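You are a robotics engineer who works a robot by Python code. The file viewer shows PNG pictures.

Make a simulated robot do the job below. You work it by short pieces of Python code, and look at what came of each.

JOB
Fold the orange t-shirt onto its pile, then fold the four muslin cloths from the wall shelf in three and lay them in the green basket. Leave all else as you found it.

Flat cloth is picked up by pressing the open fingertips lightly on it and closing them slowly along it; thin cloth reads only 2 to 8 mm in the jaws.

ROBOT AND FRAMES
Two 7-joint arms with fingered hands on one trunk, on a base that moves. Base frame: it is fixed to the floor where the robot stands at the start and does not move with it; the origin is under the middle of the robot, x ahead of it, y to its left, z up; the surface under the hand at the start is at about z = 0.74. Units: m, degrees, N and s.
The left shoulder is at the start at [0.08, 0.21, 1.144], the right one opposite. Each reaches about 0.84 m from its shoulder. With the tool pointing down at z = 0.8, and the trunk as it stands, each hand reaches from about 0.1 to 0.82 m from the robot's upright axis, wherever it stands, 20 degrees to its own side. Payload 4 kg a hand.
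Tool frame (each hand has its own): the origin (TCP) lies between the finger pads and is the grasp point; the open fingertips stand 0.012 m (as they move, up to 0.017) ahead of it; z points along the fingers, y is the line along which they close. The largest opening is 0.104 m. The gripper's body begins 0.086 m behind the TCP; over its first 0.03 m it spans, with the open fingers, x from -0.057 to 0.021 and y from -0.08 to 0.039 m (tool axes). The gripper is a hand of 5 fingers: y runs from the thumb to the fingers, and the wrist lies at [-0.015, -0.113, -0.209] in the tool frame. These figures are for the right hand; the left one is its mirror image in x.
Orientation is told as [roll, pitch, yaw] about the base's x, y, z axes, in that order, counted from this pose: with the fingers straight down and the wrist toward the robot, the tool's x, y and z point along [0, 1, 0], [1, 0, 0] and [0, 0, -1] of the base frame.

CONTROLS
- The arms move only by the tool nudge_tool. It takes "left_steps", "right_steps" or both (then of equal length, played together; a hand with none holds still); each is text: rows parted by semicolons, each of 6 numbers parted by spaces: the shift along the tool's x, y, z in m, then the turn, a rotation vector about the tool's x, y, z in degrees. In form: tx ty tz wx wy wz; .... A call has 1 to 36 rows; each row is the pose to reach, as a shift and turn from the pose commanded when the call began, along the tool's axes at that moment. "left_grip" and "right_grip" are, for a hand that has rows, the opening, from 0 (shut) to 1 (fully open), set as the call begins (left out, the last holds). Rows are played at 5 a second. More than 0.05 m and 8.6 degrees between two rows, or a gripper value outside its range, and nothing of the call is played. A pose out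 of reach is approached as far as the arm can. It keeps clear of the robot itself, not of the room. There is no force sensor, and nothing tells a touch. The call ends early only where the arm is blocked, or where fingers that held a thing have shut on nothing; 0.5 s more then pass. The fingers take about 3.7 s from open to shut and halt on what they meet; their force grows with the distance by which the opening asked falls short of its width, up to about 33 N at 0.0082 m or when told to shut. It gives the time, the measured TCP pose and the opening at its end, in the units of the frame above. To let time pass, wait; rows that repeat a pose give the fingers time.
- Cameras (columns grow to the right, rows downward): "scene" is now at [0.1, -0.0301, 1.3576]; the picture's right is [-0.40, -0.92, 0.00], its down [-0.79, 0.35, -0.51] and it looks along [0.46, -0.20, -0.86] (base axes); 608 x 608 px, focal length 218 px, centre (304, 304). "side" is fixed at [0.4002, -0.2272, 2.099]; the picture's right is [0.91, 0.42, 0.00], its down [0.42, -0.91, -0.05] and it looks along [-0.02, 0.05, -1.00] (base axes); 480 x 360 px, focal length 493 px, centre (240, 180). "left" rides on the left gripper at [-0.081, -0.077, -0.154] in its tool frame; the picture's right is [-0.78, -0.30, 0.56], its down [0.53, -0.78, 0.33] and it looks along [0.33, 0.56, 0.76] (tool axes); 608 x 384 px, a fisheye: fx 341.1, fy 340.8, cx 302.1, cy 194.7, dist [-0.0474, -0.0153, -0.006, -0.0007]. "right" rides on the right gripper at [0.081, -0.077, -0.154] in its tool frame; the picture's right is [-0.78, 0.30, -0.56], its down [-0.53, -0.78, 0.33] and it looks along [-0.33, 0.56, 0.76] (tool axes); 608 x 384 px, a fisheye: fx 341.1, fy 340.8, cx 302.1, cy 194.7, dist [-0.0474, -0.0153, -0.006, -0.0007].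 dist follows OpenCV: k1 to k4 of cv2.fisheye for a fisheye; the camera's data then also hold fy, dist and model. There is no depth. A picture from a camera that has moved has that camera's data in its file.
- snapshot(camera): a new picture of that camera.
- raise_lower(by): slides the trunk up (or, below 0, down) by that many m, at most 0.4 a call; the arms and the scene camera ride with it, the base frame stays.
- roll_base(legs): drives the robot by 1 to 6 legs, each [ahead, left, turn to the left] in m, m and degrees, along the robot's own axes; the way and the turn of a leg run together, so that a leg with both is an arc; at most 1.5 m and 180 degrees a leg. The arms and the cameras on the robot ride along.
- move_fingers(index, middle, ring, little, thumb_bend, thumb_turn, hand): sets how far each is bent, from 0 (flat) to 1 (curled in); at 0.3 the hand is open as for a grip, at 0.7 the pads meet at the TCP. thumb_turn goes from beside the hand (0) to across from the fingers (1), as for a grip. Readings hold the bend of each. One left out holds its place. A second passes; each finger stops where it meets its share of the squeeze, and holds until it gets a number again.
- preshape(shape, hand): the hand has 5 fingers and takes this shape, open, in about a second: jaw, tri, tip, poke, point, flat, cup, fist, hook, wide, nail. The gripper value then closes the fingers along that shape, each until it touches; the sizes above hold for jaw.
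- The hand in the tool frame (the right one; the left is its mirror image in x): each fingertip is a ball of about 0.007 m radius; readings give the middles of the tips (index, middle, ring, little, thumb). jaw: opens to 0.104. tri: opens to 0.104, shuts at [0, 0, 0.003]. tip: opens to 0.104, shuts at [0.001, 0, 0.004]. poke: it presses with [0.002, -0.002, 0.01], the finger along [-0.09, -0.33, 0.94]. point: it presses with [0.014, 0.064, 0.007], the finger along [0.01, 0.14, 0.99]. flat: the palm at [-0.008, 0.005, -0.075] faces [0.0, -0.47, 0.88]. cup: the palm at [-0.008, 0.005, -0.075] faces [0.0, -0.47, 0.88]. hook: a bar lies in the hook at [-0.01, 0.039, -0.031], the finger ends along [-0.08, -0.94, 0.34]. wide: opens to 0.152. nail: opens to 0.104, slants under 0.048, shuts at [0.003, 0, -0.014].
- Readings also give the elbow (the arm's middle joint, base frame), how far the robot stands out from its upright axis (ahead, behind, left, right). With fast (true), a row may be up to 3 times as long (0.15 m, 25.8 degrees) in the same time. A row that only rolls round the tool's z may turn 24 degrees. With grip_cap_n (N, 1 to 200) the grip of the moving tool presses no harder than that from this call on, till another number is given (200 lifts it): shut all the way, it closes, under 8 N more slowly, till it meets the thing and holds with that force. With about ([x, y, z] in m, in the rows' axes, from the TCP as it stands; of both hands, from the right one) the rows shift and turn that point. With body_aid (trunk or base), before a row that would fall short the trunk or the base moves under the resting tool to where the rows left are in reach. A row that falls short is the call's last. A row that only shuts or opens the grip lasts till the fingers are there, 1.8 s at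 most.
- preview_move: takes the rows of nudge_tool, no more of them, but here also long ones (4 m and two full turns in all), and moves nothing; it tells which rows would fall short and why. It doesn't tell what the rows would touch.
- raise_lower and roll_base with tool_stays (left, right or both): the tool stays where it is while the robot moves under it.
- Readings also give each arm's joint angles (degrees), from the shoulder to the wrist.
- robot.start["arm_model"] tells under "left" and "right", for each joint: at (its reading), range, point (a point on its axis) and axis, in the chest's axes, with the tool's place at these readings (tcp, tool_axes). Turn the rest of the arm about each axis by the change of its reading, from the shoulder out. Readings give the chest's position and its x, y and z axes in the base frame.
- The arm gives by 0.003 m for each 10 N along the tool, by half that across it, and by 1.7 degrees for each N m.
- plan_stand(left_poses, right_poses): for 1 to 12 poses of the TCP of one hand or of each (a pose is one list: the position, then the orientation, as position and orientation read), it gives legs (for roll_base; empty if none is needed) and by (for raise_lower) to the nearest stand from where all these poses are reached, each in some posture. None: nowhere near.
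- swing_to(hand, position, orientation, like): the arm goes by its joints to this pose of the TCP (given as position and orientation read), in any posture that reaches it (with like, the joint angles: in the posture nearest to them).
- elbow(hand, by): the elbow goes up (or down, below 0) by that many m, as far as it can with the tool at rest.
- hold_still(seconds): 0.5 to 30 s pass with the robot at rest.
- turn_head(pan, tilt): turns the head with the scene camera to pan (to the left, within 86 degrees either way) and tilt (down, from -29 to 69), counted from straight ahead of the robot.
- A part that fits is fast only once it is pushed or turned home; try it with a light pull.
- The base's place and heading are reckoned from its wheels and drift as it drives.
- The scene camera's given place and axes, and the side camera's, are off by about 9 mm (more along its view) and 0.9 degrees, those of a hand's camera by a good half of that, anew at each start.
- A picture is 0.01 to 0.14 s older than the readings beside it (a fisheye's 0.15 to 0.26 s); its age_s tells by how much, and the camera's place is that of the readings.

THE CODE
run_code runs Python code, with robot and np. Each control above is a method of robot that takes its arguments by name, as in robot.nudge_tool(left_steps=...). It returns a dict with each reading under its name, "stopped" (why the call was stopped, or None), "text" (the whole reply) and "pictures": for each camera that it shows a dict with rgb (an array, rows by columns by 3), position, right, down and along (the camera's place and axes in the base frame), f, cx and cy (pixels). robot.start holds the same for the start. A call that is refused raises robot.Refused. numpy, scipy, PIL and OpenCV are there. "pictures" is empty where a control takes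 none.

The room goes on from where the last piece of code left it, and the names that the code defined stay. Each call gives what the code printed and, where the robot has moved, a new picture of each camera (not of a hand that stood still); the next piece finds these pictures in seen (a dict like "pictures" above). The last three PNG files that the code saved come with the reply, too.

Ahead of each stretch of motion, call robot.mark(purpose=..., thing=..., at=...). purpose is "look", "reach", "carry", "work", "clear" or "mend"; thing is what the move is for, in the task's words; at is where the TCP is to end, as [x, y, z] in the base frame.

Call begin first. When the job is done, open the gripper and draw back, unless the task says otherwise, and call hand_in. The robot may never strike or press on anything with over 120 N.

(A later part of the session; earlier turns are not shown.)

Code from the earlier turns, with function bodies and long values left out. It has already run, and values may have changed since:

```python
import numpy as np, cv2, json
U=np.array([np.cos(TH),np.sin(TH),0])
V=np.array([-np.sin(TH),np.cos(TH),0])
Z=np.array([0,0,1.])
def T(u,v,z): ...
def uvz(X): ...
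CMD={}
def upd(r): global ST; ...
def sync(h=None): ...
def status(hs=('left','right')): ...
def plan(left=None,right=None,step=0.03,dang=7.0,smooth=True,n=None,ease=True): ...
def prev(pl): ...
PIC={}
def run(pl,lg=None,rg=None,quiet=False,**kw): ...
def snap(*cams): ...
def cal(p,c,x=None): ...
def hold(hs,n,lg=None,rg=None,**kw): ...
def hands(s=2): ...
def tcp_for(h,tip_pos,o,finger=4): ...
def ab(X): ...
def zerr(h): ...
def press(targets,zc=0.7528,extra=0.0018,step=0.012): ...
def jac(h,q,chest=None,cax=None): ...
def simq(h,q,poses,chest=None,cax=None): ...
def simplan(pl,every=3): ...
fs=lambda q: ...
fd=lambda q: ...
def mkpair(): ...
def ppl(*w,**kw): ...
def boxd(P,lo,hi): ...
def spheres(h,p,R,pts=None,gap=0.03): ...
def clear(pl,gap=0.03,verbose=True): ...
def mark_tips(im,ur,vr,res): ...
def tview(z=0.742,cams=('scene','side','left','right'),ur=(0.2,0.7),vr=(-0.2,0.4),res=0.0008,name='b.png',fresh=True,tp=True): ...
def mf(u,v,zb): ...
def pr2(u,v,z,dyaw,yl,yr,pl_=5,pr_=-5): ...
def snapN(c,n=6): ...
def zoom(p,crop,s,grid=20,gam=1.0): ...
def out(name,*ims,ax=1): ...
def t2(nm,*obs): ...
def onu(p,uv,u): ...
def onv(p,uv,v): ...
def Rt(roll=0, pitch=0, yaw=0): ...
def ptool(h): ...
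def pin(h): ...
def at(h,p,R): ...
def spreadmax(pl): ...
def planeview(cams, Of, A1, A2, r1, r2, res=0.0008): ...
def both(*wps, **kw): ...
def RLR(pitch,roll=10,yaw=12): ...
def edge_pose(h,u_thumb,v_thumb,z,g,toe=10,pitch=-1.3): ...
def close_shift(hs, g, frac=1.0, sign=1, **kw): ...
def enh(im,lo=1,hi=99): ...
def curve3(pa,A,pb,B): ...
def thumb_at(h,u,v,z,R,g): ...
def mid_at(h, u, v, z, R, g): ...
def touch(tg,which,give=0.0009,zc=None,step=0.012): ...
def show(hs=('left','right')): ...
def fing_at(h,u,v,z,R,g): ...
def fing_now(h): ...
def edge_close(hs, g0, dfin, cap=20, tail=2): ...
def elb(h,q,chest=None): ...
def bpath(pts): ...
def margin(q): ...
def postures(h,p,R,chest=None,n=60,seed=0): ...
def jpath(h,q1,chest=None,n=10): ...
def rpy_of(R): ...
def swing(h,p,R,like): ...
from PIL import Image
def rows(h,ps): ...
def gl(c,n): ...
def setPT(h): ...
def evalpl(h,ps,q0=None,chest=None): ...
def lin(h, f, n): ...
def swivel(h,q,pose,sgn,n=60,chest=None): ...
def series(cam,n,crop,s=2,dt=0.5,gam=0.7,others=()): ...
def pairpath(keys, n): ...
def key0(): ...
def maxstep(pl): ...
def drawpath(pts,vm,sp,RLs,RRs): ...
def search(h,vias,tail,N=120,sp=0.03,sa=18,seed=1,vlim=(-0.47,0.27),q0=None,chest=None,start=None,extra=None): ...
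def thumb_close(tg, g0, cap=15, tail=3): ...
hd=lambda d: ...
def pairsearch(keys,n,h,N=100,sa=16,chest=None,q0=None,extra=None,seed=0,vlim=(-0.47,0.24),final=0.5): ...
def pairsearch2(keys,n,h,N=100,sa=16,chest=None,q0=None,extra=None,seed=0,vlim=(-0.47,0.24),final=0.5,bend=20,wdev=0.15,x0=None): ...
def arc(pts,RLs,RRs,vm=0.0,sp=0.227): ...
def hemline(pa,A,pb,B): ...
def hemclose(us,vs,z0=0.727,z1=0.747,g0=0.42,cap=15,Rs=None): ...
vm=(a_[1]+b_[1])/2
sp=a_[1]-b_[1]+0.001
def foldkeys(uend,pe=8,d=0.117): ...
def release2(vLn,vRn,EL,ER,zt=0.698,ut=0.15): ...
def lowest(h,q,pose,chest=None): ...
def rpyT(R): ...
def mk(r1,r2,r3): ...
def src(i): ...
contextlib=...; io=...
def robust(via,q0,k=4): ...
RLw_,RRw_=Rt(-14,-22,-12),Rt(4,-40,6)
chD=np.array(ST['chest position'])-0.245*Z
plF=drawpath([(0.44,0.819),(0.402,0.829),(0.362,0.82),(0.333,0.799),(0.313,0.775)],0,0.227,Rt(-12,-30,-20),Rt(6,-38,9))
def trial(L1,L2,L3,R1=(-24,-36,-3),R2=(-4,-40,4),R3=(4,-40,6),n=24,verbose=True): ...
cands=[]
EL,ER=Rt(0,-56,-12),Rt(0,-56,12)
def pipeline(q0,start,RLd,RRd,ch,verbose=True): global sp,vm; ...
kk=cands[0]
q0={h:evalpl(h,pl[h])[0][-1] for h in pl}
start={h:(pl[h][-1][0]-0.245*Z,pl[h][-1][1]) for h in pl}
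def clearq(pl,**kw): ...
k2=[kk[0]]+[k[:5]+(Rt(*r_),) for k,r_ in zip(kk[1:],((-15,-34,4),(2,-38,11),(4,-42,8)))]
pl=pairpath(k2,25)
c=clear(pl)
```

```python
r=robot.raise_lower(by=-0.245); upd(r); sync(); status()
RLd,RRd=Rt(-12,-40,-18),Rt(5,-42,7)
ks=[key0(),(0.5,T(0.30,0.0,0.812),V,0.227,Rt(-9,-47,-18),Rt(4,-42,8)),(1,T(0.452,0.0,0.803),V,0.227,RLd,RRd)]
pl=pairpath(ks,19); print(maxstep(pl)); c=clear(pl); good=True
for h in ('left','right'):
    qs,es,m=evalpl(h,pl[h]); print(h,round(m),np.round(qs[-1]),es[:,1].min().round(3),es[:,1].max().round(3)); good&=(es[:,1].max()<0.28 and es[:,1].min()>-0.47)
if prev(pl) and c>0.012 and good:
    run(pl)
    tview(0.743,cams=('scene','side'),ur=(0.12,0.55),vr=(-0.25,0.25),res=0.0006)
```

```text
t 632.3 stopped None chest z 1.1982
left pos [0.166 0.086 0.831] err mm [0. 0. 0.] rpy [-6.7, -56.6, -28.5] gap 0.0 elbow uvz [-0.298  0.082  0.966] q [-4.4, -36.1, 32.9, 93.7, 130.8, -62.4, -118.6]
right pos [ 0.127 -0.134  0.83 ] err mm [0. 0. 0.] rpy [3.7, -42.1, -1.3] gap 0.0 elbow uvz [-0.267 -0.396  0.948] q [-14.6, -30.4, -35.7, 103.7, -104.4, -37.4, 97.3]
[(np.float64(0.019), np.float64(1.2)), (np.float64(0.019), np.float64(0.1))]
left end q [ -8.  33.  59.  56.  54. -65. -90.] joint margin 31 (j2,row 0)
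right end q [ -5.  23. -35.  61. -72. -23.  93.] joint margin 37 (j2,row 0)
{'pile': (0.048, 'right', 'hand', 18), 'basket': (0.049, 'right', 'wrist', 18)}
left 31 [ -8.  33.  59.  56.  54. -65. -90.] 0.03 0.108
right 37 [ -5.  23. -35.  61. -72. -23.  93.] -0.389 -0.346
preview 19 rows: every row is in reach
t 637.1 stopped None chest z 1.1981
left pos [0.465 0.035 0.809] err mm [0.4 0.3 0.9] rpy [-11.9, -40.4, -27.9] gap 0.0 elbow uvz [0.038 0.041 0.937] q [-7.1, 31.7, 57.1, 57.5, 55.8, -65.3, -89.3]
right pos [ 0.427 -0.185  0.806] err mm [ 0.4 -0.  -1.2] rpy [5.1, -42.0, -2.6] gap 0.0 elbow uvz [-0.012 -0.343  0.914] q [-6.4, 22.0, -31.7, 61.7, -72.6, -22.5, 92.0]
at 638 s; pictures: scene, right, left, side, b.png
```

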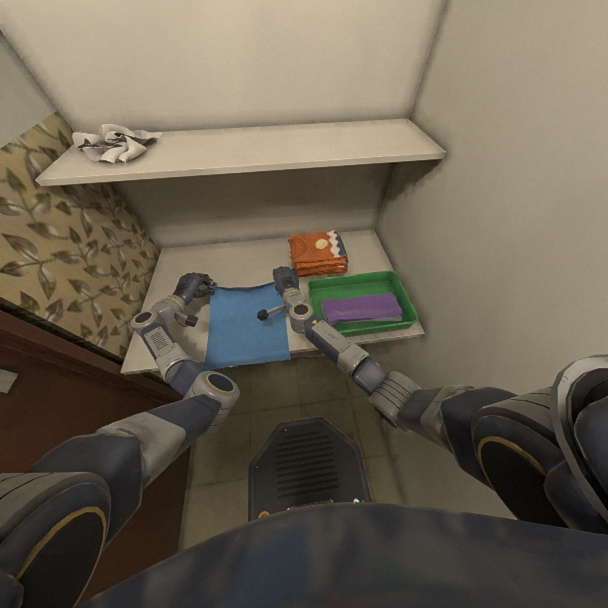

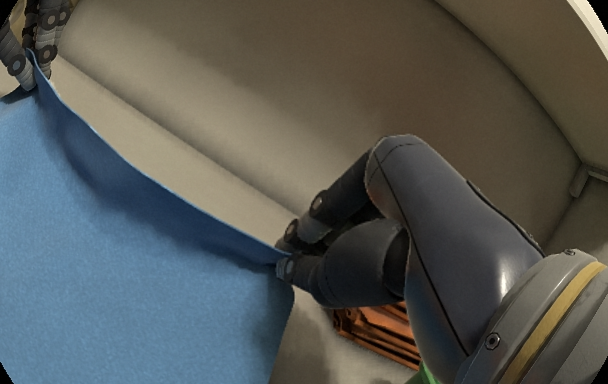

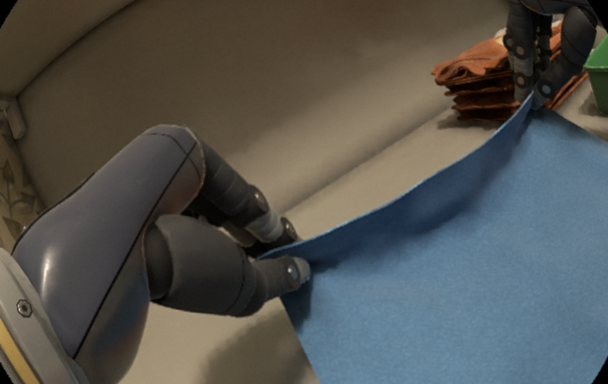

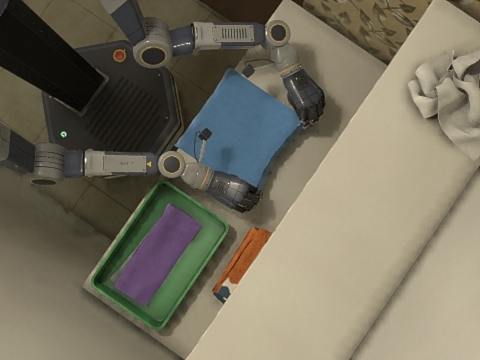

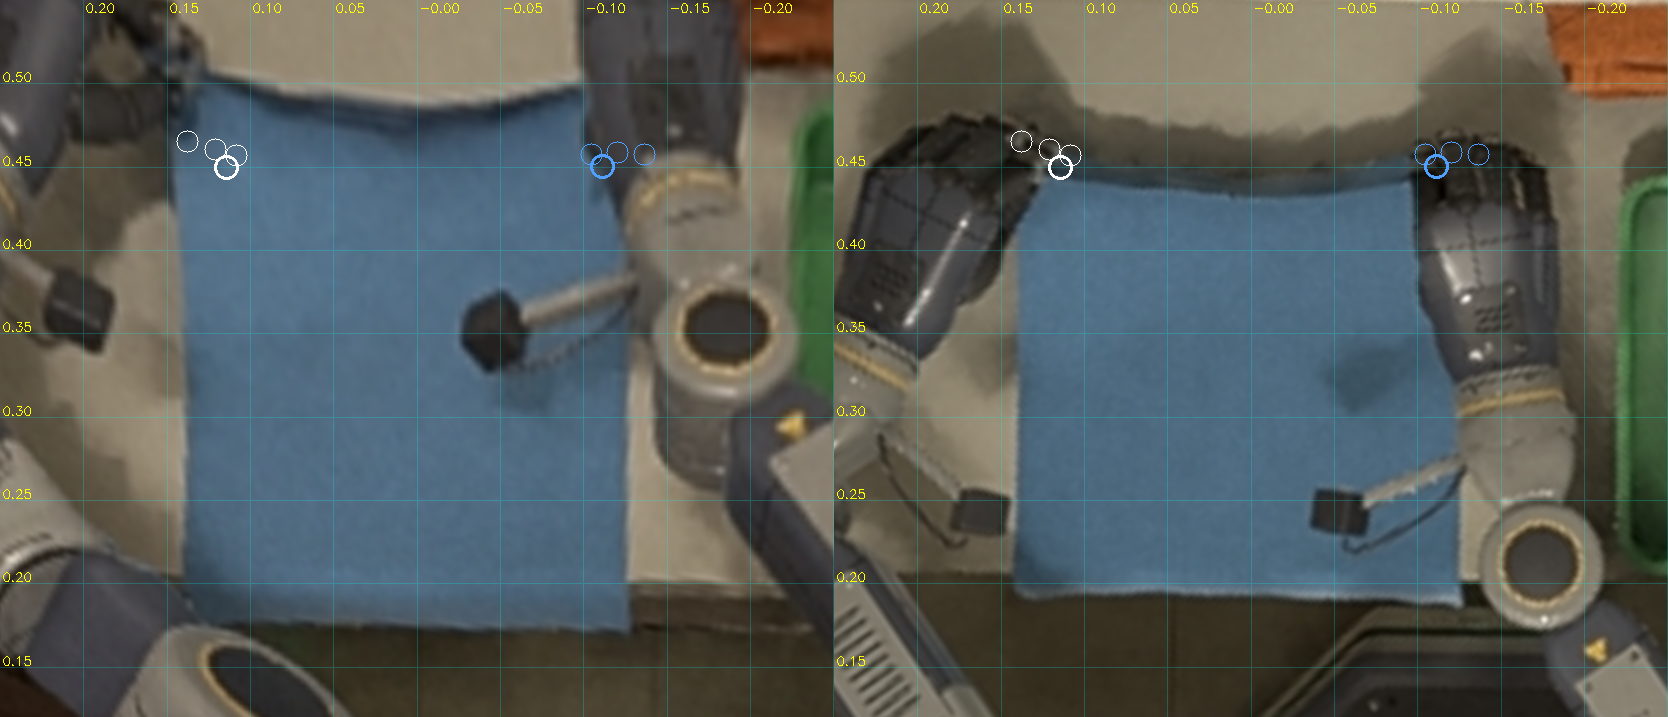

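```python
RLe,RRe=Rt(-12,-30,-20),Rt(6,-38,9)
pa=drawpath([(0.457,0.803),(0.462,0.803),(0.4655,0.803),(0.4655,0.803)],0.0,0.227,RLd,RRd)
sv=dict(CMD)
for h in pa: CMD[h]=pa[h][-1]
pb=pairpath(arc([(0.44,0.819),(0.402,0.829),(0.362,0.82),(0.333,0.799),(0.313,0.775)],RLe,RRe),14)
CMD.update(sv)
pl={h:pa[h]+pb[h] for h in pa}
print(maxstep(pl)); c=clear(pl); good=True
for h in ('left','right'):
    qs,es,m=evalpl(h,pl[h]); print(h,round(m),np.round(qs[-1]),es[:,1].min().round(3),es[:,1].max().round(3)); good&=(es[:,1].max()<0.28 and es[:,1].min()>-0.47)
if prev(pl) and c>0.008 and good:
    run(pl)
    tview(0.747,cams=('scene','side'),ur=(0.12,0.55),vr=(-0.25,0.25),res=0.0006); hands()
```

```text
[(np.float64(0.015), np.float64(0.9)), (np.float64(0.015), np.float64(0.4))]
left end q [-23.   6.  60.  83.  62. -67. -74.] joint margin 44 (j6,row 11)
right end q [ -2.  -3. -34.  83. -74. -22.  82.] joint margin 56 (j4,row 3)
{'table': (0.044, 'right', 'thumb', 17), 'pile': (0.039, 'right', 'hand', 2), 'basket': (0.049, 'right', 'wrist', 3)}
left 44 [-23.   6.  60.  83.  62. -67. -74.] 0.035 0.053
right 56 [ -2.  -3. -34.  83. -74. -22.  82.] -0.354 -0.34
preview 18 rows: every row is in reach
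t 642.7 stopped None chest z 1.1974
left pos [0.328 0.058 0.78 ] err mm [-0.7 -0.2  0.6] rpy [-12.0, -30.3, -29.5] gap 0.0 elbow uvz [-0.096  0.054  0.898] q [-22.8, 5.6, 60.2, 83.3, 63.2, -67.0, -73.8]
right pos [ 0.29  -0.162  0.779] err mm [ 0.  -0.3 -0.1] rpy [6.1, -38.1, -0.8] gap 0.0 elbow uvz [-0.14  -0.356  0.899] q [-3.2, -2.8, -32.5, 83.5, -74.3, -21.9, 82.2]
at 643 s; pictures: scene, right, left, side, b.png, a.png
```

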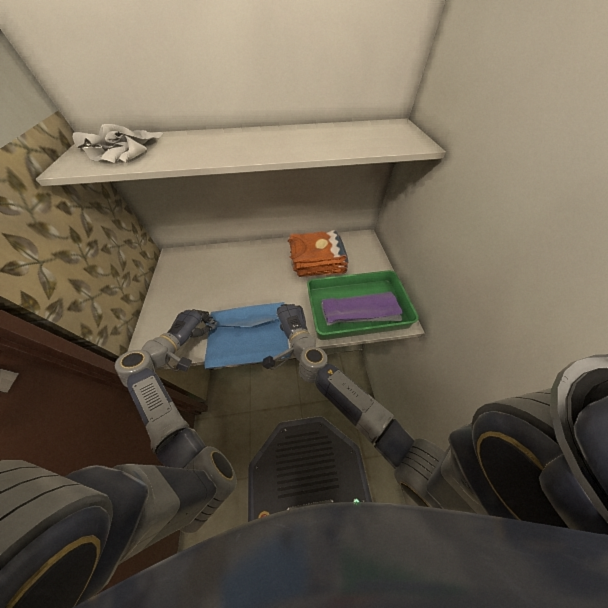

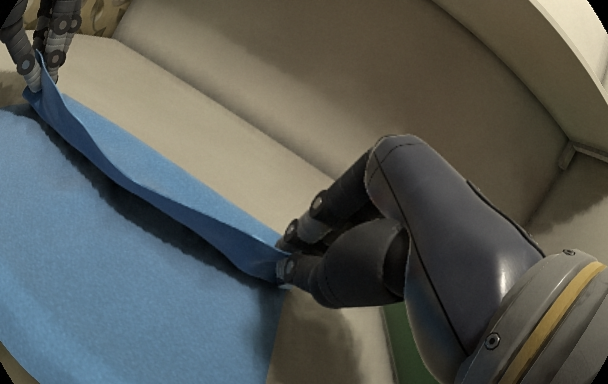

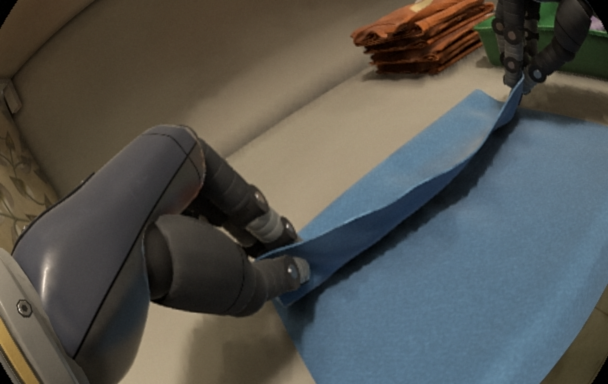

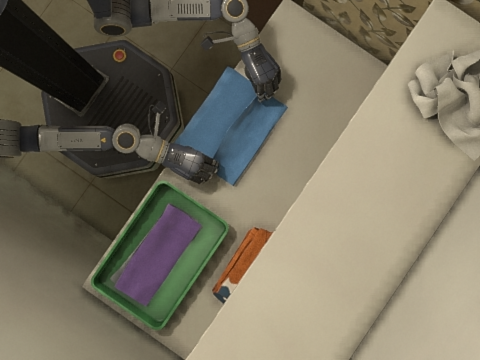

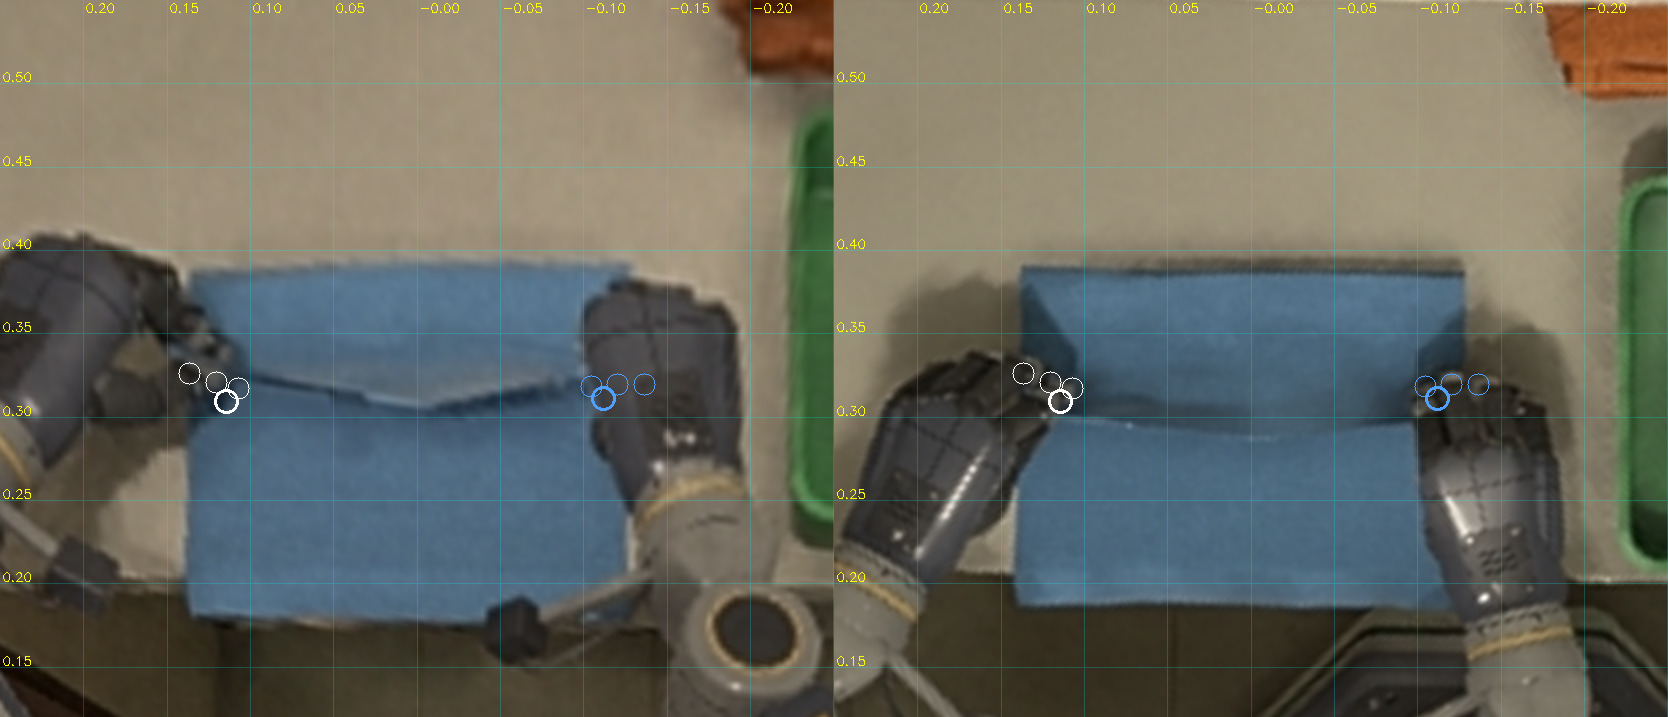

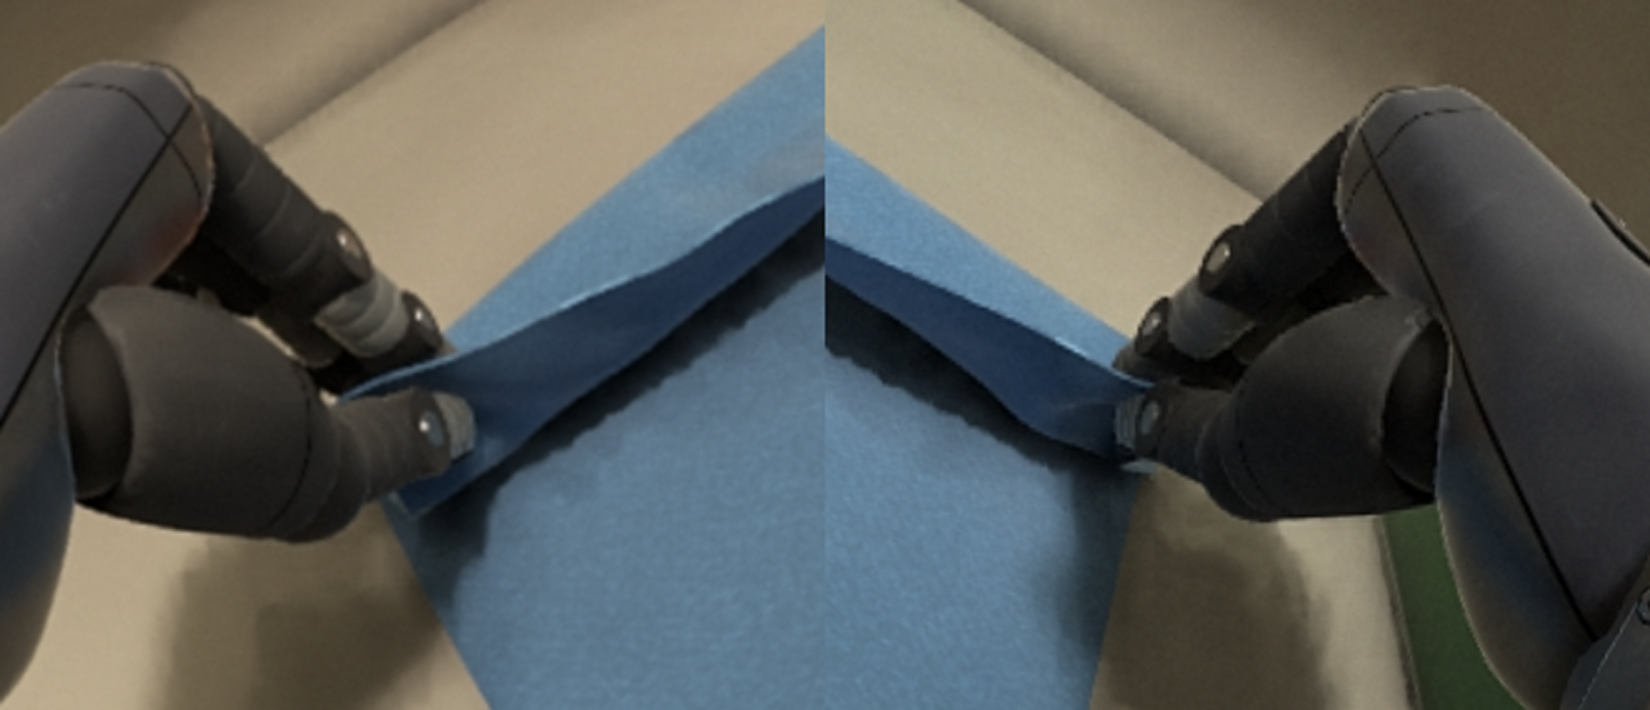

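```python
(pl_,Rl_),(pr_,Rr_)=CMD['left'],CMD['right']
sv=dict(CMD)
CMD['left']=(pl_+0.004*Z+0.002*U,Rl_); CMD['right']=(pr_+0.004*Z+0.002*U,Rr_)
pl=plan(left=[(pl_-0.035*U+0.028*Z+0.008*V,Rt(-10,-34,-19)),thumb_at('left',0.19,0.122,0.785,Rt(-4,-47,-15),0.42),thumb_at('left',0.155,0.12,0.745,EL,0.42),thumb_at('left',0.16,0.118,0.704,EL,0.42)],
        right=[(pr_-0.035*U+0.028*Z-0.004*V,Rt(5,-41,10)),thumb_at('right',0.19,-0.111,0.785,Rt(2,-50,11),0.42),thumb_at('right',0.155,-0.109,0.745,ER,0.42),thumb_at('right',0.16,-0.107,0.704,ER,0.42)],step=0.022)
CMD.update(sv)
for h,(p,R) in (('left',(pl_,Rl_)),('right',(pr_,Rr_))):
    pl[h]=[(p+0.001*k*Z+0.0005*k*U,R) for k in range(1,5)]+pl[h]
print(maxstep(pl)); c=clear(pl)
ok=True
for h in ('left','right'):
    qs,es,m=evalpl(h,pl[h]); print(h,round(m),np.round(qs[-1]),es[:,1].min().round(3),es[:,1].max().round(3)); ok&=es[:,1].min()>-0.48 and m>5
if prev(pl) and c>0.008 and ok:
    robot.mark(purpose='reach',thing='blue muslin cloth',at=[round(float(x),3) for x in T(0.2,-0.107,0.75)])
    r=run(pl,lg=0.42,rg=0.42)
    tview(0.745,cams=('scene','side'),ur=(0.12,0.45),vr=(-0.22,0.22),res=0.0005); hands()
```

```text
[(np.float64(0.023), np.float64(4.5)), (np.float64(0.023), np.float64(2.7))]
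left end q [   9.  -26.   20.   73.  136.  -61. -142.] joint margin 28 (j5,row 15)
right end q [ -21.  -14.  -33.   66. -131.  -58.  136.] joint margin 33 (j5,row 13)
{'table': (0.045, 'right', 'thumb', 0)}
left 28 [   9.  -26.   20.   73.  136.  -61. -142.] 0.045 0.112
right 33 [ -21.  -14.  -33.   66. -131.  -58.  136.] -0.394 -0.355
preview 16 rows: every row is in reach
t 647.0 stopped None chest z 1.1976
left pos [0.19  0.084 0.73 ] err mm [-0.5 -0.4  0.3] rpy [0.2, -56.1, -21.8] gap 0.043 elbow uvz [-0.25   0.039  0.936] q [12.3, -25.8, 18.9, 72.9, 133.5, -62.3, -140.8]
right pos [ 0.153 -0.132  0.729] err mm [-0.2 -0.  -1.1] rpy [-0.2, -56.1, 2.5] gap 0.0443 elbow uvz [-0.187 -0.387  0.911] q [-22.7, -14.0, -32.6, 65.8, -129.9, -58.9, 135.5]
at 647 s; pictures: scene, right, left, side, b.png, a.png
```

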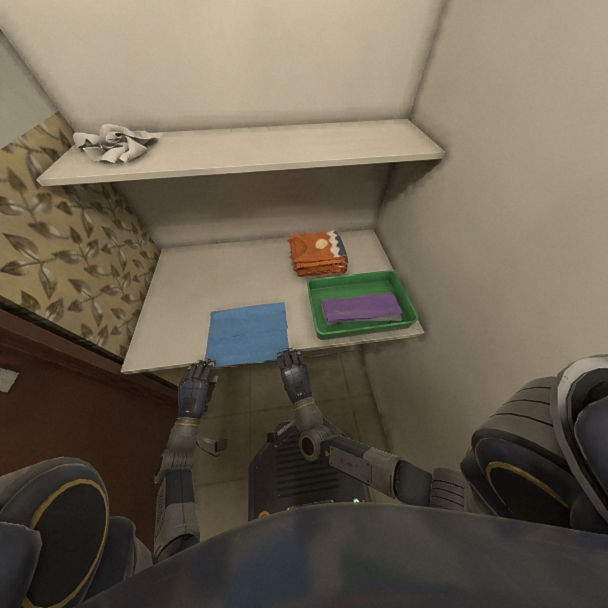

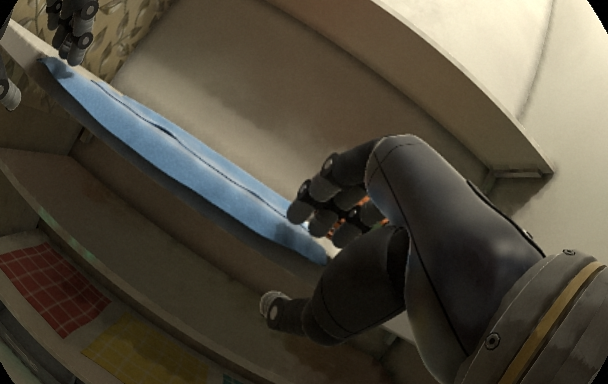

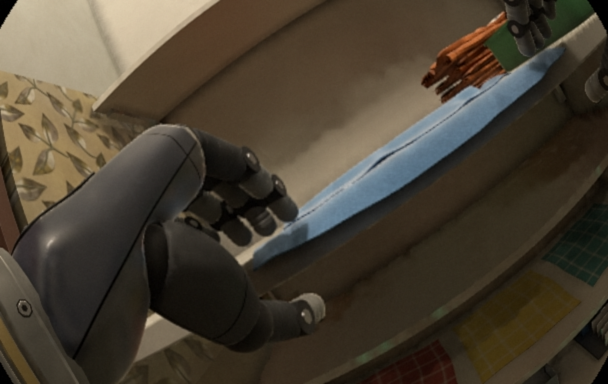

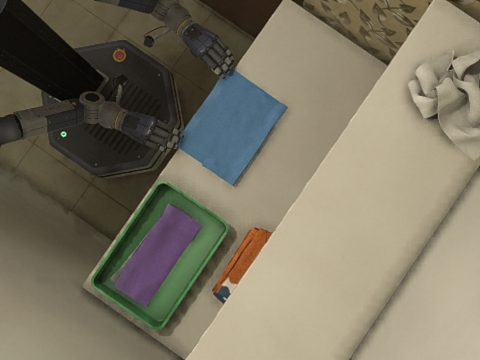

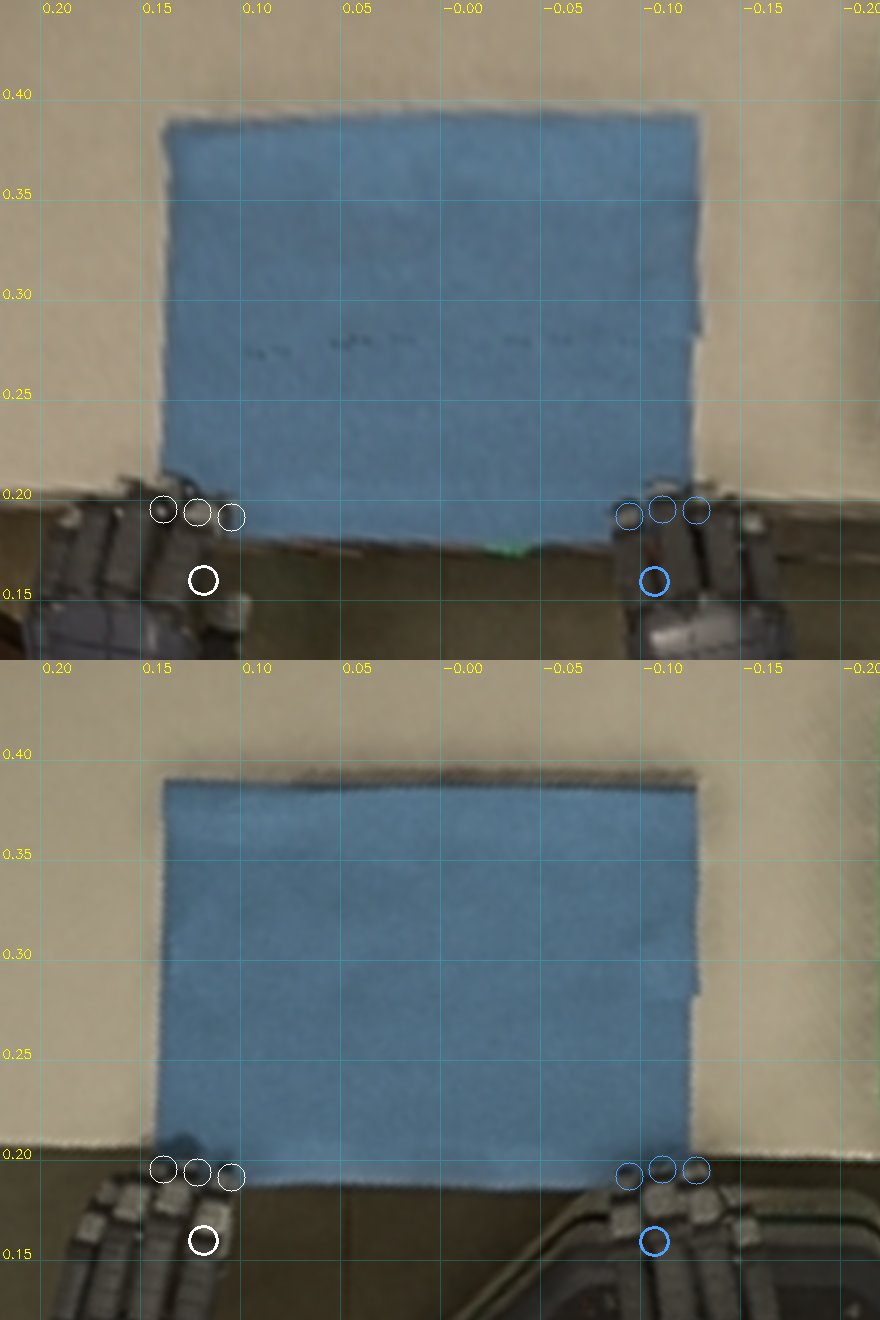

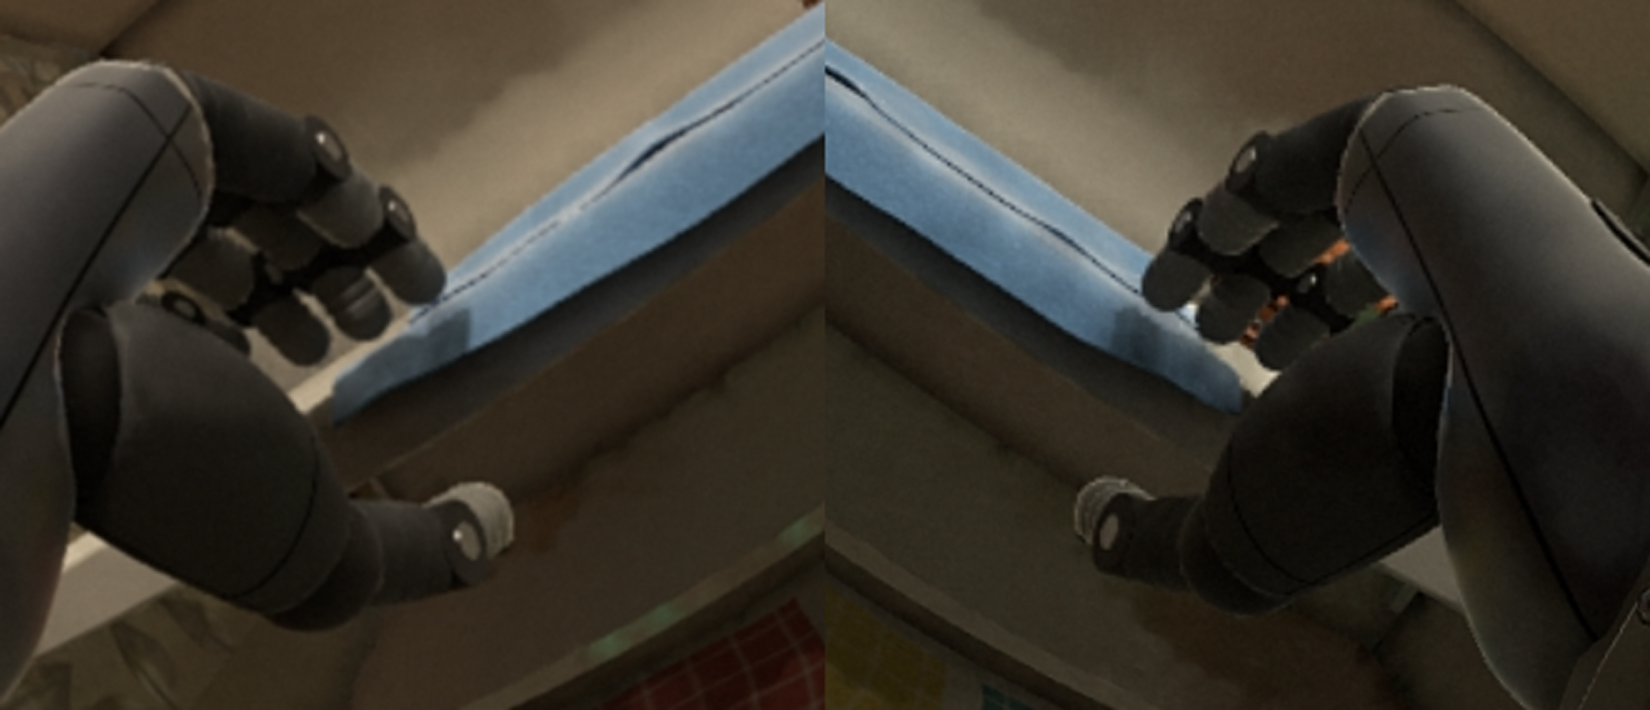

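```python
Lh,Rh_=[cal(PIC[c_],c_) for c_ in ('left','right')]
print(uvz(onv(Lh,(254,270),0.141)),uvz(onv(Rh_,(326,265),-0.126)))
t2('Lc',(Lh,(254,270)),(Rh_,(39,61)))
t2('Rc',(Lh,(566,46)),(Rh_,(326,265)))
uL,uR,vLp,vRp=0.197,0.1942,0.120,-0.106
W=[(-0.027,0.704),(-0.014,0.704),(-0.004,0.7045),(0,0.707),(0,0.713),(0,0.720),(0,0.727)]
plH={'left':[thumb_at('left',uL+du,vLp,z,EL,0.42) for du,z in W],'right':[thumb_at('right',uR+du,vRp,z,ER,0.42) for du,z in W]}
sv=dict(CMD)
CMD['left']=thumb_at('left',uL+0.002,vLp,0.747,EL,0); CMD['right']=thumb_at('right',uR+0.002,vRp,0.747,ER,0)
vm,sp=0.007,0.226
qH={h:evalpl(h,plH[h]+[CMD[h]])[0][-1] for h in plH}
pf=pairpath(foldkeys(0.25),30)
for h in pf:
    qs,es,m=evalpl(h,pf[h],qH[h]); print(h,round(m)); print(np.c_[np.round(qs[::3]),(es[::3]*100).round()])
CMD.update(sv)
```

```text
[0.19  0.141 0.738] [ 0.179 -0.126  0.732]
Lc [0.196 0.143 0.735] [3. 3.]
Rc [ 0.173 -0.124  0.736] [3.3 3.3]
left 8
[[  11.  -25.   19.   79.  131.  -56. -135.  -25.    5.   93.]
 [  11.  -28.   19.   81.  132.  -57. -135.  -26.    4.   94.]
 [  12.  -34.   21.   84.  132.  -59. -135.  -29.    3.   96.]
 [  13.  -41.   23.   87.  132.  -62. -135.  -31.    3.   98.]
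 [  10.  -47.   23.   97.  128.  -54. -127.  -34.    3.  101.]
 [  -5.  -52.   25.  114.  114.  -31. -102.  -36.    9.  103.]
 [ -25.  -47.   35.  122.   61.  -28.  -37.  -32.   16.  101.]
 [ -30.  -27.   46.  120.   41.  -56.  -21.  -24.   14.   94.]
 [ -38.   -8.   58.  113.   29.  -74.  -23.  -16.   10.   90.]
 [ -37.    8.   63.  104.   16.  -83.  -30.   -9.    4.   90.]]
right 16
[[ -21.  -15.  -29.   73. -130.  -52.  132.  -19.  -39.   91.]
 [ -21.  -17.  -31.   75. -129.  -53.  130.  -20.  -39.   92.]
 [ -22.  -21.  -34.   78. -128.  -55.  128.  -22.  -40.   92.]
 [ -21.  -27.  -39.   80. -127.  -59.  124.  -25.  -41.   94.]
 [ -17.  -32.  -41.   89. -120.  -52.  114.  -27.  -40.   95.]
 [  -0.  -38.  -46.  104. -102.  -36.   85.  -31.  -36.   97.]
 [  24.  -39.  -59.  111.  -66.  -36.   40.  -30.  -28.   97.]
 [  46.  -30.  -78.  108.  -47.  -54.   23.  -23.  -24.   94.]
 [  71.  -32.  -94.  101.  -41.  -62.   13.  -18.  -20.   94.]
 [  85.  -37.  -99.   92.  -41.  -65.    8.  -14.  -17.   96.]]
at 647 s; pictures: none, as the robot has not moved
```

```python
if prev(plH):
    r=run(plH,quiet=True); show()
    L_,R_=snap('left','right'); im1=np.hstack([zoom(L_,(200,180,400,340),4,gam=0.7),zoom(R_,(190,180,390,340),4,gam=0.7)])
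    Image.fromarray(im1).save('a.png')
```

```text
preview 7 rows: every row is in reach
left gap 0.043 zerr 0.0004 [[0.2288, 0.1067, 0.7752], [0.2308, 0.1239, 0.7754], [0.2325, 0.141, 0.7782], [0.2258, 0.157, 0.7859], [0.1971, 0.1209, 0.7269]]
right gap 0.0443 zerr -0.0004 [[0.2264, -0.0944, 0.7746], [0.2298, -0.1107, 0.7747], [0.2297, -0.1277, 0.7775], [0.2248, -0.1441, 0.7868], [0.194, -0.1069, 0.726]]
at 649 s; pictures: scene, right, left, side, a.png
```

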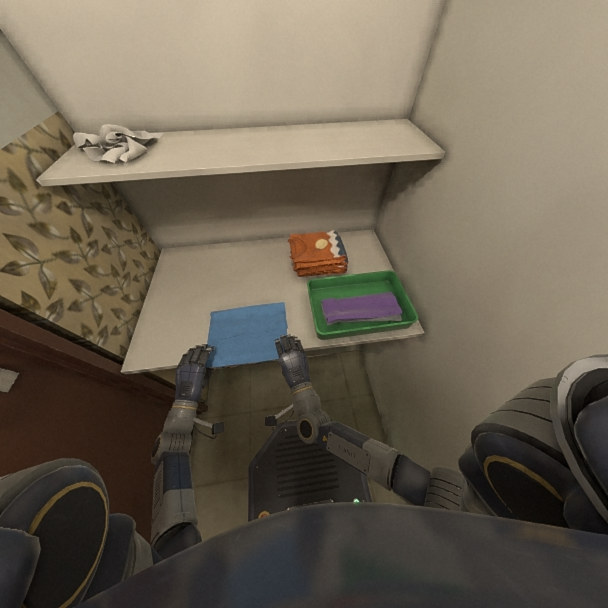

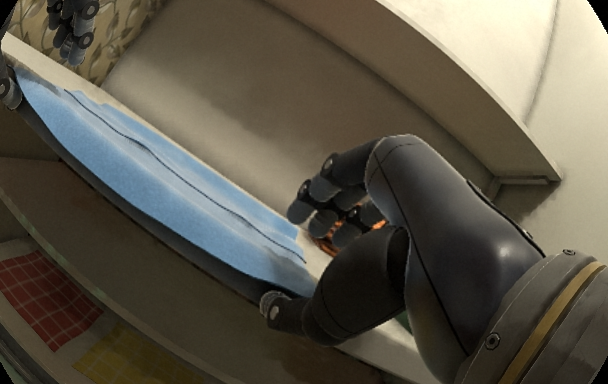

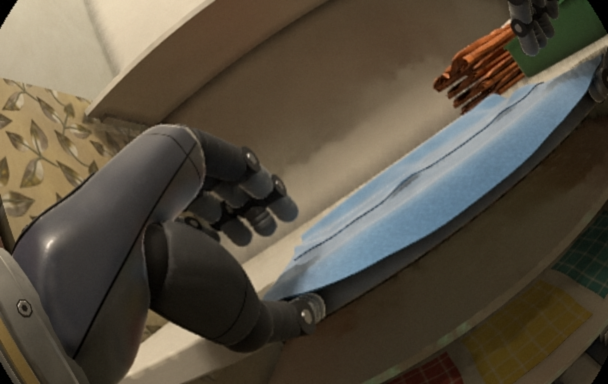

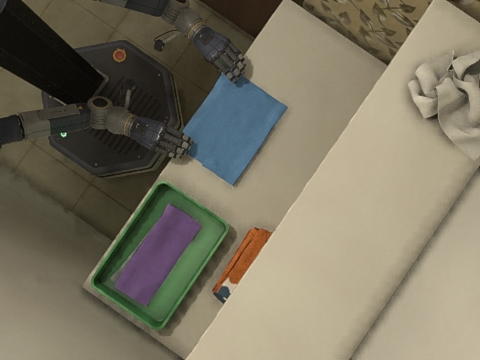

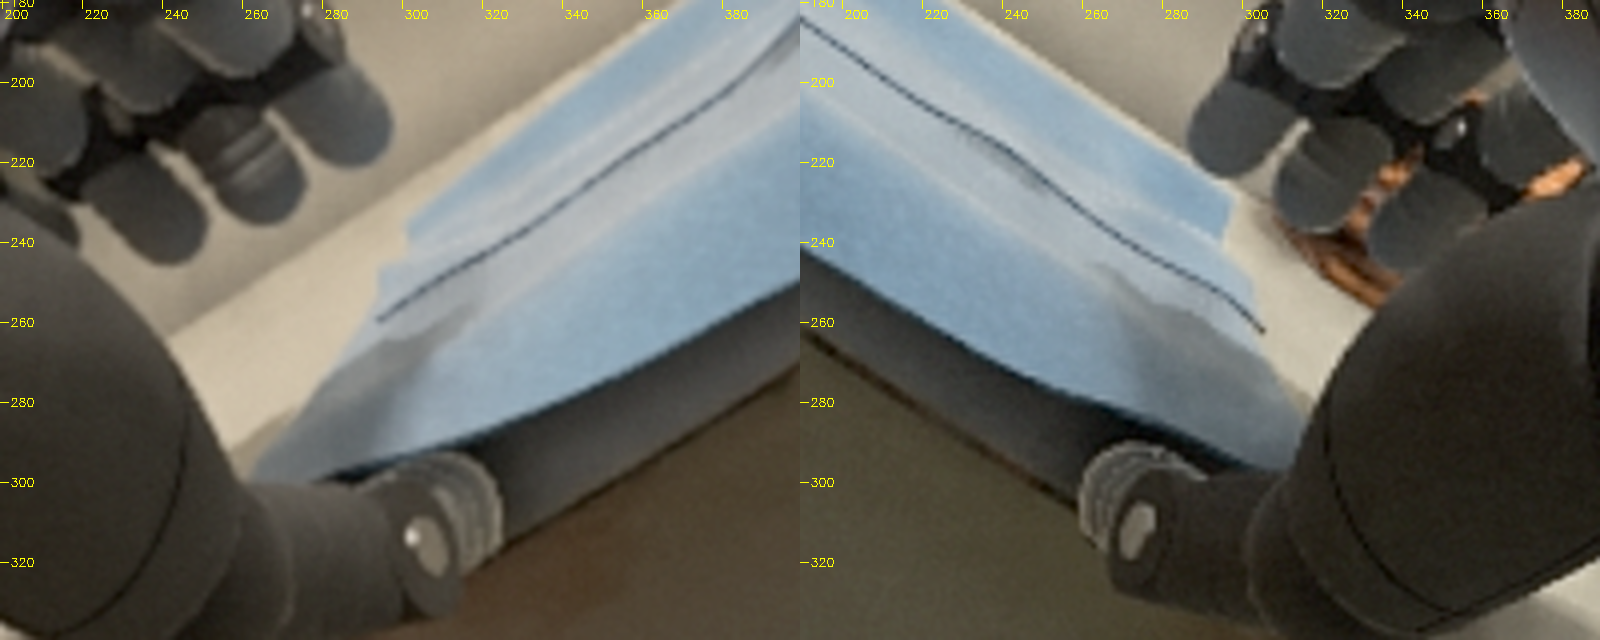

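```python
r=hemclose({'left':uL,'right':uR},{'left':vLp,'right':vRp}); show(); hands()
setPT('left'); setPT('right'); k0=key0(); print(uvz(k0[1]),k0[3])
vm,sp=float(uvz(k0[1])[1]),float(k0[3])
pf=pairpath(foldkeys(0.25),30); prev(pf)
for h in pf:
    qs,es,m=evalpl(h,pf[h]); print(h,round(m),np.round(qs[-1]),es[-1].round(2),es[:,1].min().round(2),es[:,1].max().round(2),np.abs(np.array(qs)[:,5]).min().round())
```

```text
left gap 0.0 zerr 0.0008 [[0.2036, 0.1123, 0.756], [0.2067, 0.1291, 0.7543], [0.2064, 0.1471, 0.7559], [0.2005, 0.164, 0.7631], [0.1983, 0.12, 0.7479]]
right gap 0.0 zerr -0.0013 [[0.1999, -0.0958, 0.7536], [0.2049, -0.1149, 0.7507], [0.2034, -0.1329, 0.7541], [0.1981, -0.1492, 0.7619], [0.1974, -0.1056, 0.7455]]
[0.201 0.007 0.75 ] 0.2258771735478744
preview 30 rows: every row is in reach
left 7 [-28.  11.  54.  99.  13. -85. -30.] [-0.08  0.04  0.9 ] 0.03 0.23 7.0
right 16 [ 91. -45. -95.  87. -45. -62.   1.] [-0.13 -0.13  0.98] -0.41 -0.13 23.0
at 652 s; pictures: scene, right, left, side, a.png
```

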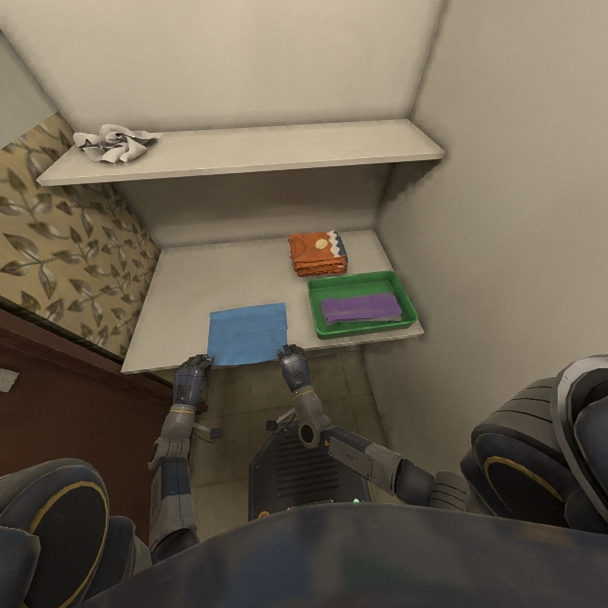

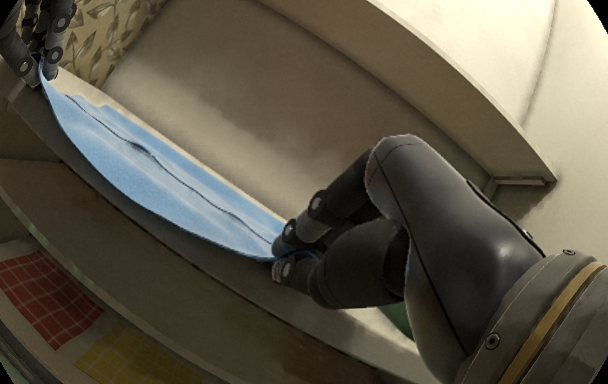

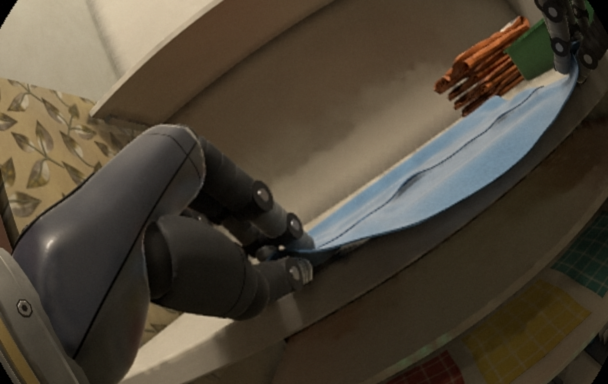

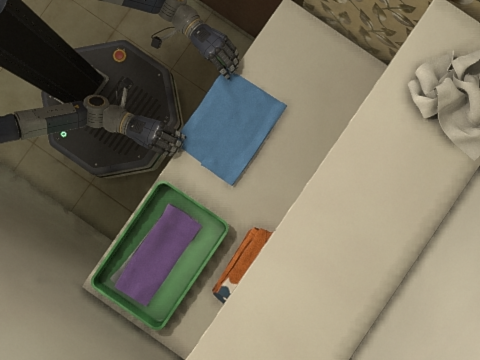

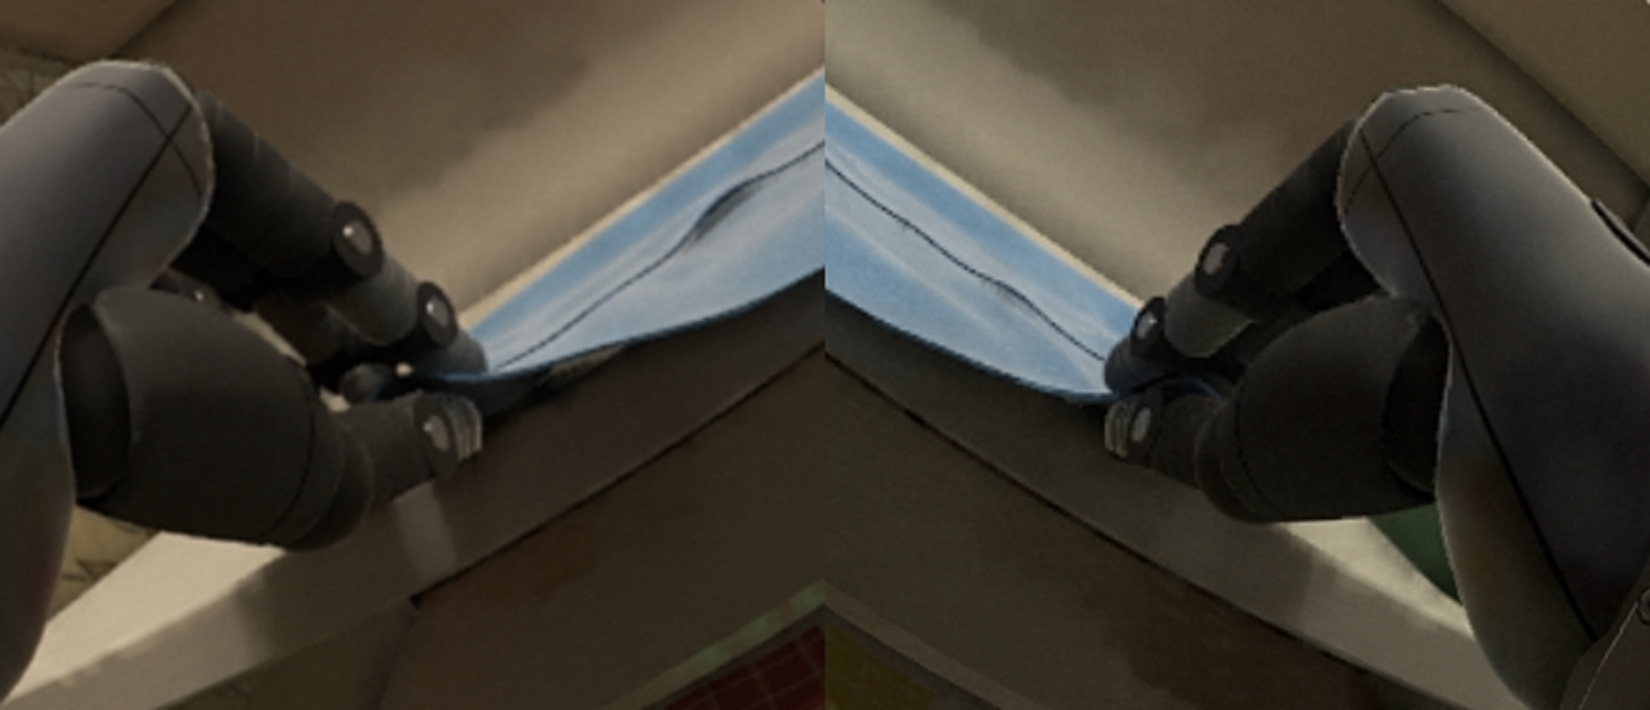

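```python
def foldk(uend,oL=(0,0,0,0),oR=(0,0,0,0),pe=8,d=0.117):
    ks=foldkeys(uend,pe,d); w1=[0,0,0.4,1,1,1,0.7,0.35,0.1,0]; w2=[0,0,0,0,0.3,0.6,0.9,1,1,1]; o=[ks[0]]
    for k,a_,b_ in zip(ks[1:],w1[1:],w2[1:]):
        k=list(k)
        for j,of in ((4,oL),(5,oR)):
            r_=rpyT(k[j]); k[j]=Rt(r_[0]+of[0]*a_+of[2]*b_,r_[1],r_[2]+of[1]*a_+of[3]*b_)
        o.append(tuple(k))
    return o
def tunefold(h,lim,N=120,seed=0,uend=0.25):
    rs=np.random.RandomState(seed); res=[]
    for i in range(N):
        of=np.round(rs.uniform(-1,1,4)*np.array([10,10,8,8]))*(i>0)
        ps=pairpath(foldk(uend,**{'oL' if h=='left' else 'oR':of}),30)[h]
        qs,es,m=evalpl(h,ps); b=np.abs(np.array(qs)[:,5]).min()
        viol=max(0,lim[0]-es[:,1].min())+max(0,es[:,1].max()-lim[1])
        res.append((min(m,18)-500*viol-1.0*max(0,22-b)-0.4*np.linalg.norm(of),of,round(m),round(b),es[:,1].min().round(3),es[:,1].max().round(3),np.round(qs[-1])))
    res.sort(key=lambda r:-r[0])
    for r_ in res[:4]: print(h,round(r_[0],1),*r_[1:])
    return res[0][1]
oL=tunefold('left',(0.03,0.22)); oR=tunefold('right',(-0.45,-0.30))
```

```text
left 11.5 [-3. -7.  8. -0.] 16 28 0.044 0.178 [-37.   9.  56. 101.   6. -80. -28.]
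left 8.5 [-4. -3.  1. -1.] 11 25 0.044 0.215 [-96. -25.  97.  99.  33. -72.  -2.]
left 8.5 [-5. -8. -8.  7.] 16 36 0.046 0.224 [-91. -29.  91.  97.  42. -67.   8.]
left 8.3 [-5. -2. -2.  4.] 12 21 0.044 0.22 [-95. -22.  98.  99.  32. -73.   0.]
right 13.1 [ 4. -9.  4.  6.] 28 32 -0.425 -0.305 [ 17.  35. -77.  89.  14. -76.  55.]
right 9.5 [ 4. -5.  4.  7.] 23 21 -0.404 -0.292 [ 14.  29. -67.  89.   9. -77.  47.]
right 7.7 [ 4. -1.  4.  6.] 21 15 -0.412 -0.311 [  8.  24. -57.  89.   4. -78.  43.]
right -0.7 [-8.  7.  8.  7.] 19 12 -0.404 -0.294 [ 11.  23. -57.  90.   7. -75.  41.]
at 652 s; pictures: none, as the robot has not moved
```

```python
pl=pairpath(foldk(0.248,oL,oR),30); print(maxstep(pl)); c=clear(pl); good=True
for h in pl:
    qs,es,m=evalpl(h,pl[h]); print(h,round(m),np.round(qs[-1]),es[:,1].min().round(3),es[:,1].max().round(3)); good&=(es[:,1].max()<0.26 and es[:,1].min()>-0.46)
if prev(pl) and good:
    robot.mark(purpose='work',thing='blue muslin cloth',at=[round(float(x),3) for x in pl['right'][-1][0]])
    r=run(pl)
    tview(0.748,cams=('scene','side'),ur=(0.12,0.4),vr=(-0.22,0.22),res=0.0005); hands()
```

```text
[(np.float64(0.018), np.float64(4.2)), (np.float64(0.018), np.float64(4.1))]
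left end q [-37.   8.  56. 102.   7. -80. -27.] joint margin 16 (j2,row 17)
right end q [ 14.  29. -68.  90.   8. -78.  49.] joint margin 28 (j2,row 17)
{'self': (0.037, 'cam', 'cam', 29)}
left 16 [-37.   8.  56. 102.   7. -80. -27.] 0.045 0.178
right 28 [ 14.  29. -68.  90.   8. -78.  49.] -0.397 -0.305
preview 30 rows: every row is in reach
t 658.1 stopped None chest z 1.1978
left pos [0.267 0.075 0.78 ] err mm [-0.1 -0.5  0.5] rpy [0.4, 8.0, -17.7] gap 0.0 elbow uvz [-0.098  0.052  0.898] q [-33.3, 6.3, 50.8, 102.8, 7.3, -80.3, -25.9]
right pos [ 0.232 -0.146  0.781] err mm [ 0.3  0.  -0.4] rpy [4.3, 7.9, -0.8] gap 0.0 elbow uvz [ 0.016 -0.394  0.929] q [13.9, 27.9, -67.2, 90.4, 7.3, -78.0, 48.6]
at 659 s; pictures: scene, right, left, side, b.png, a.png
```

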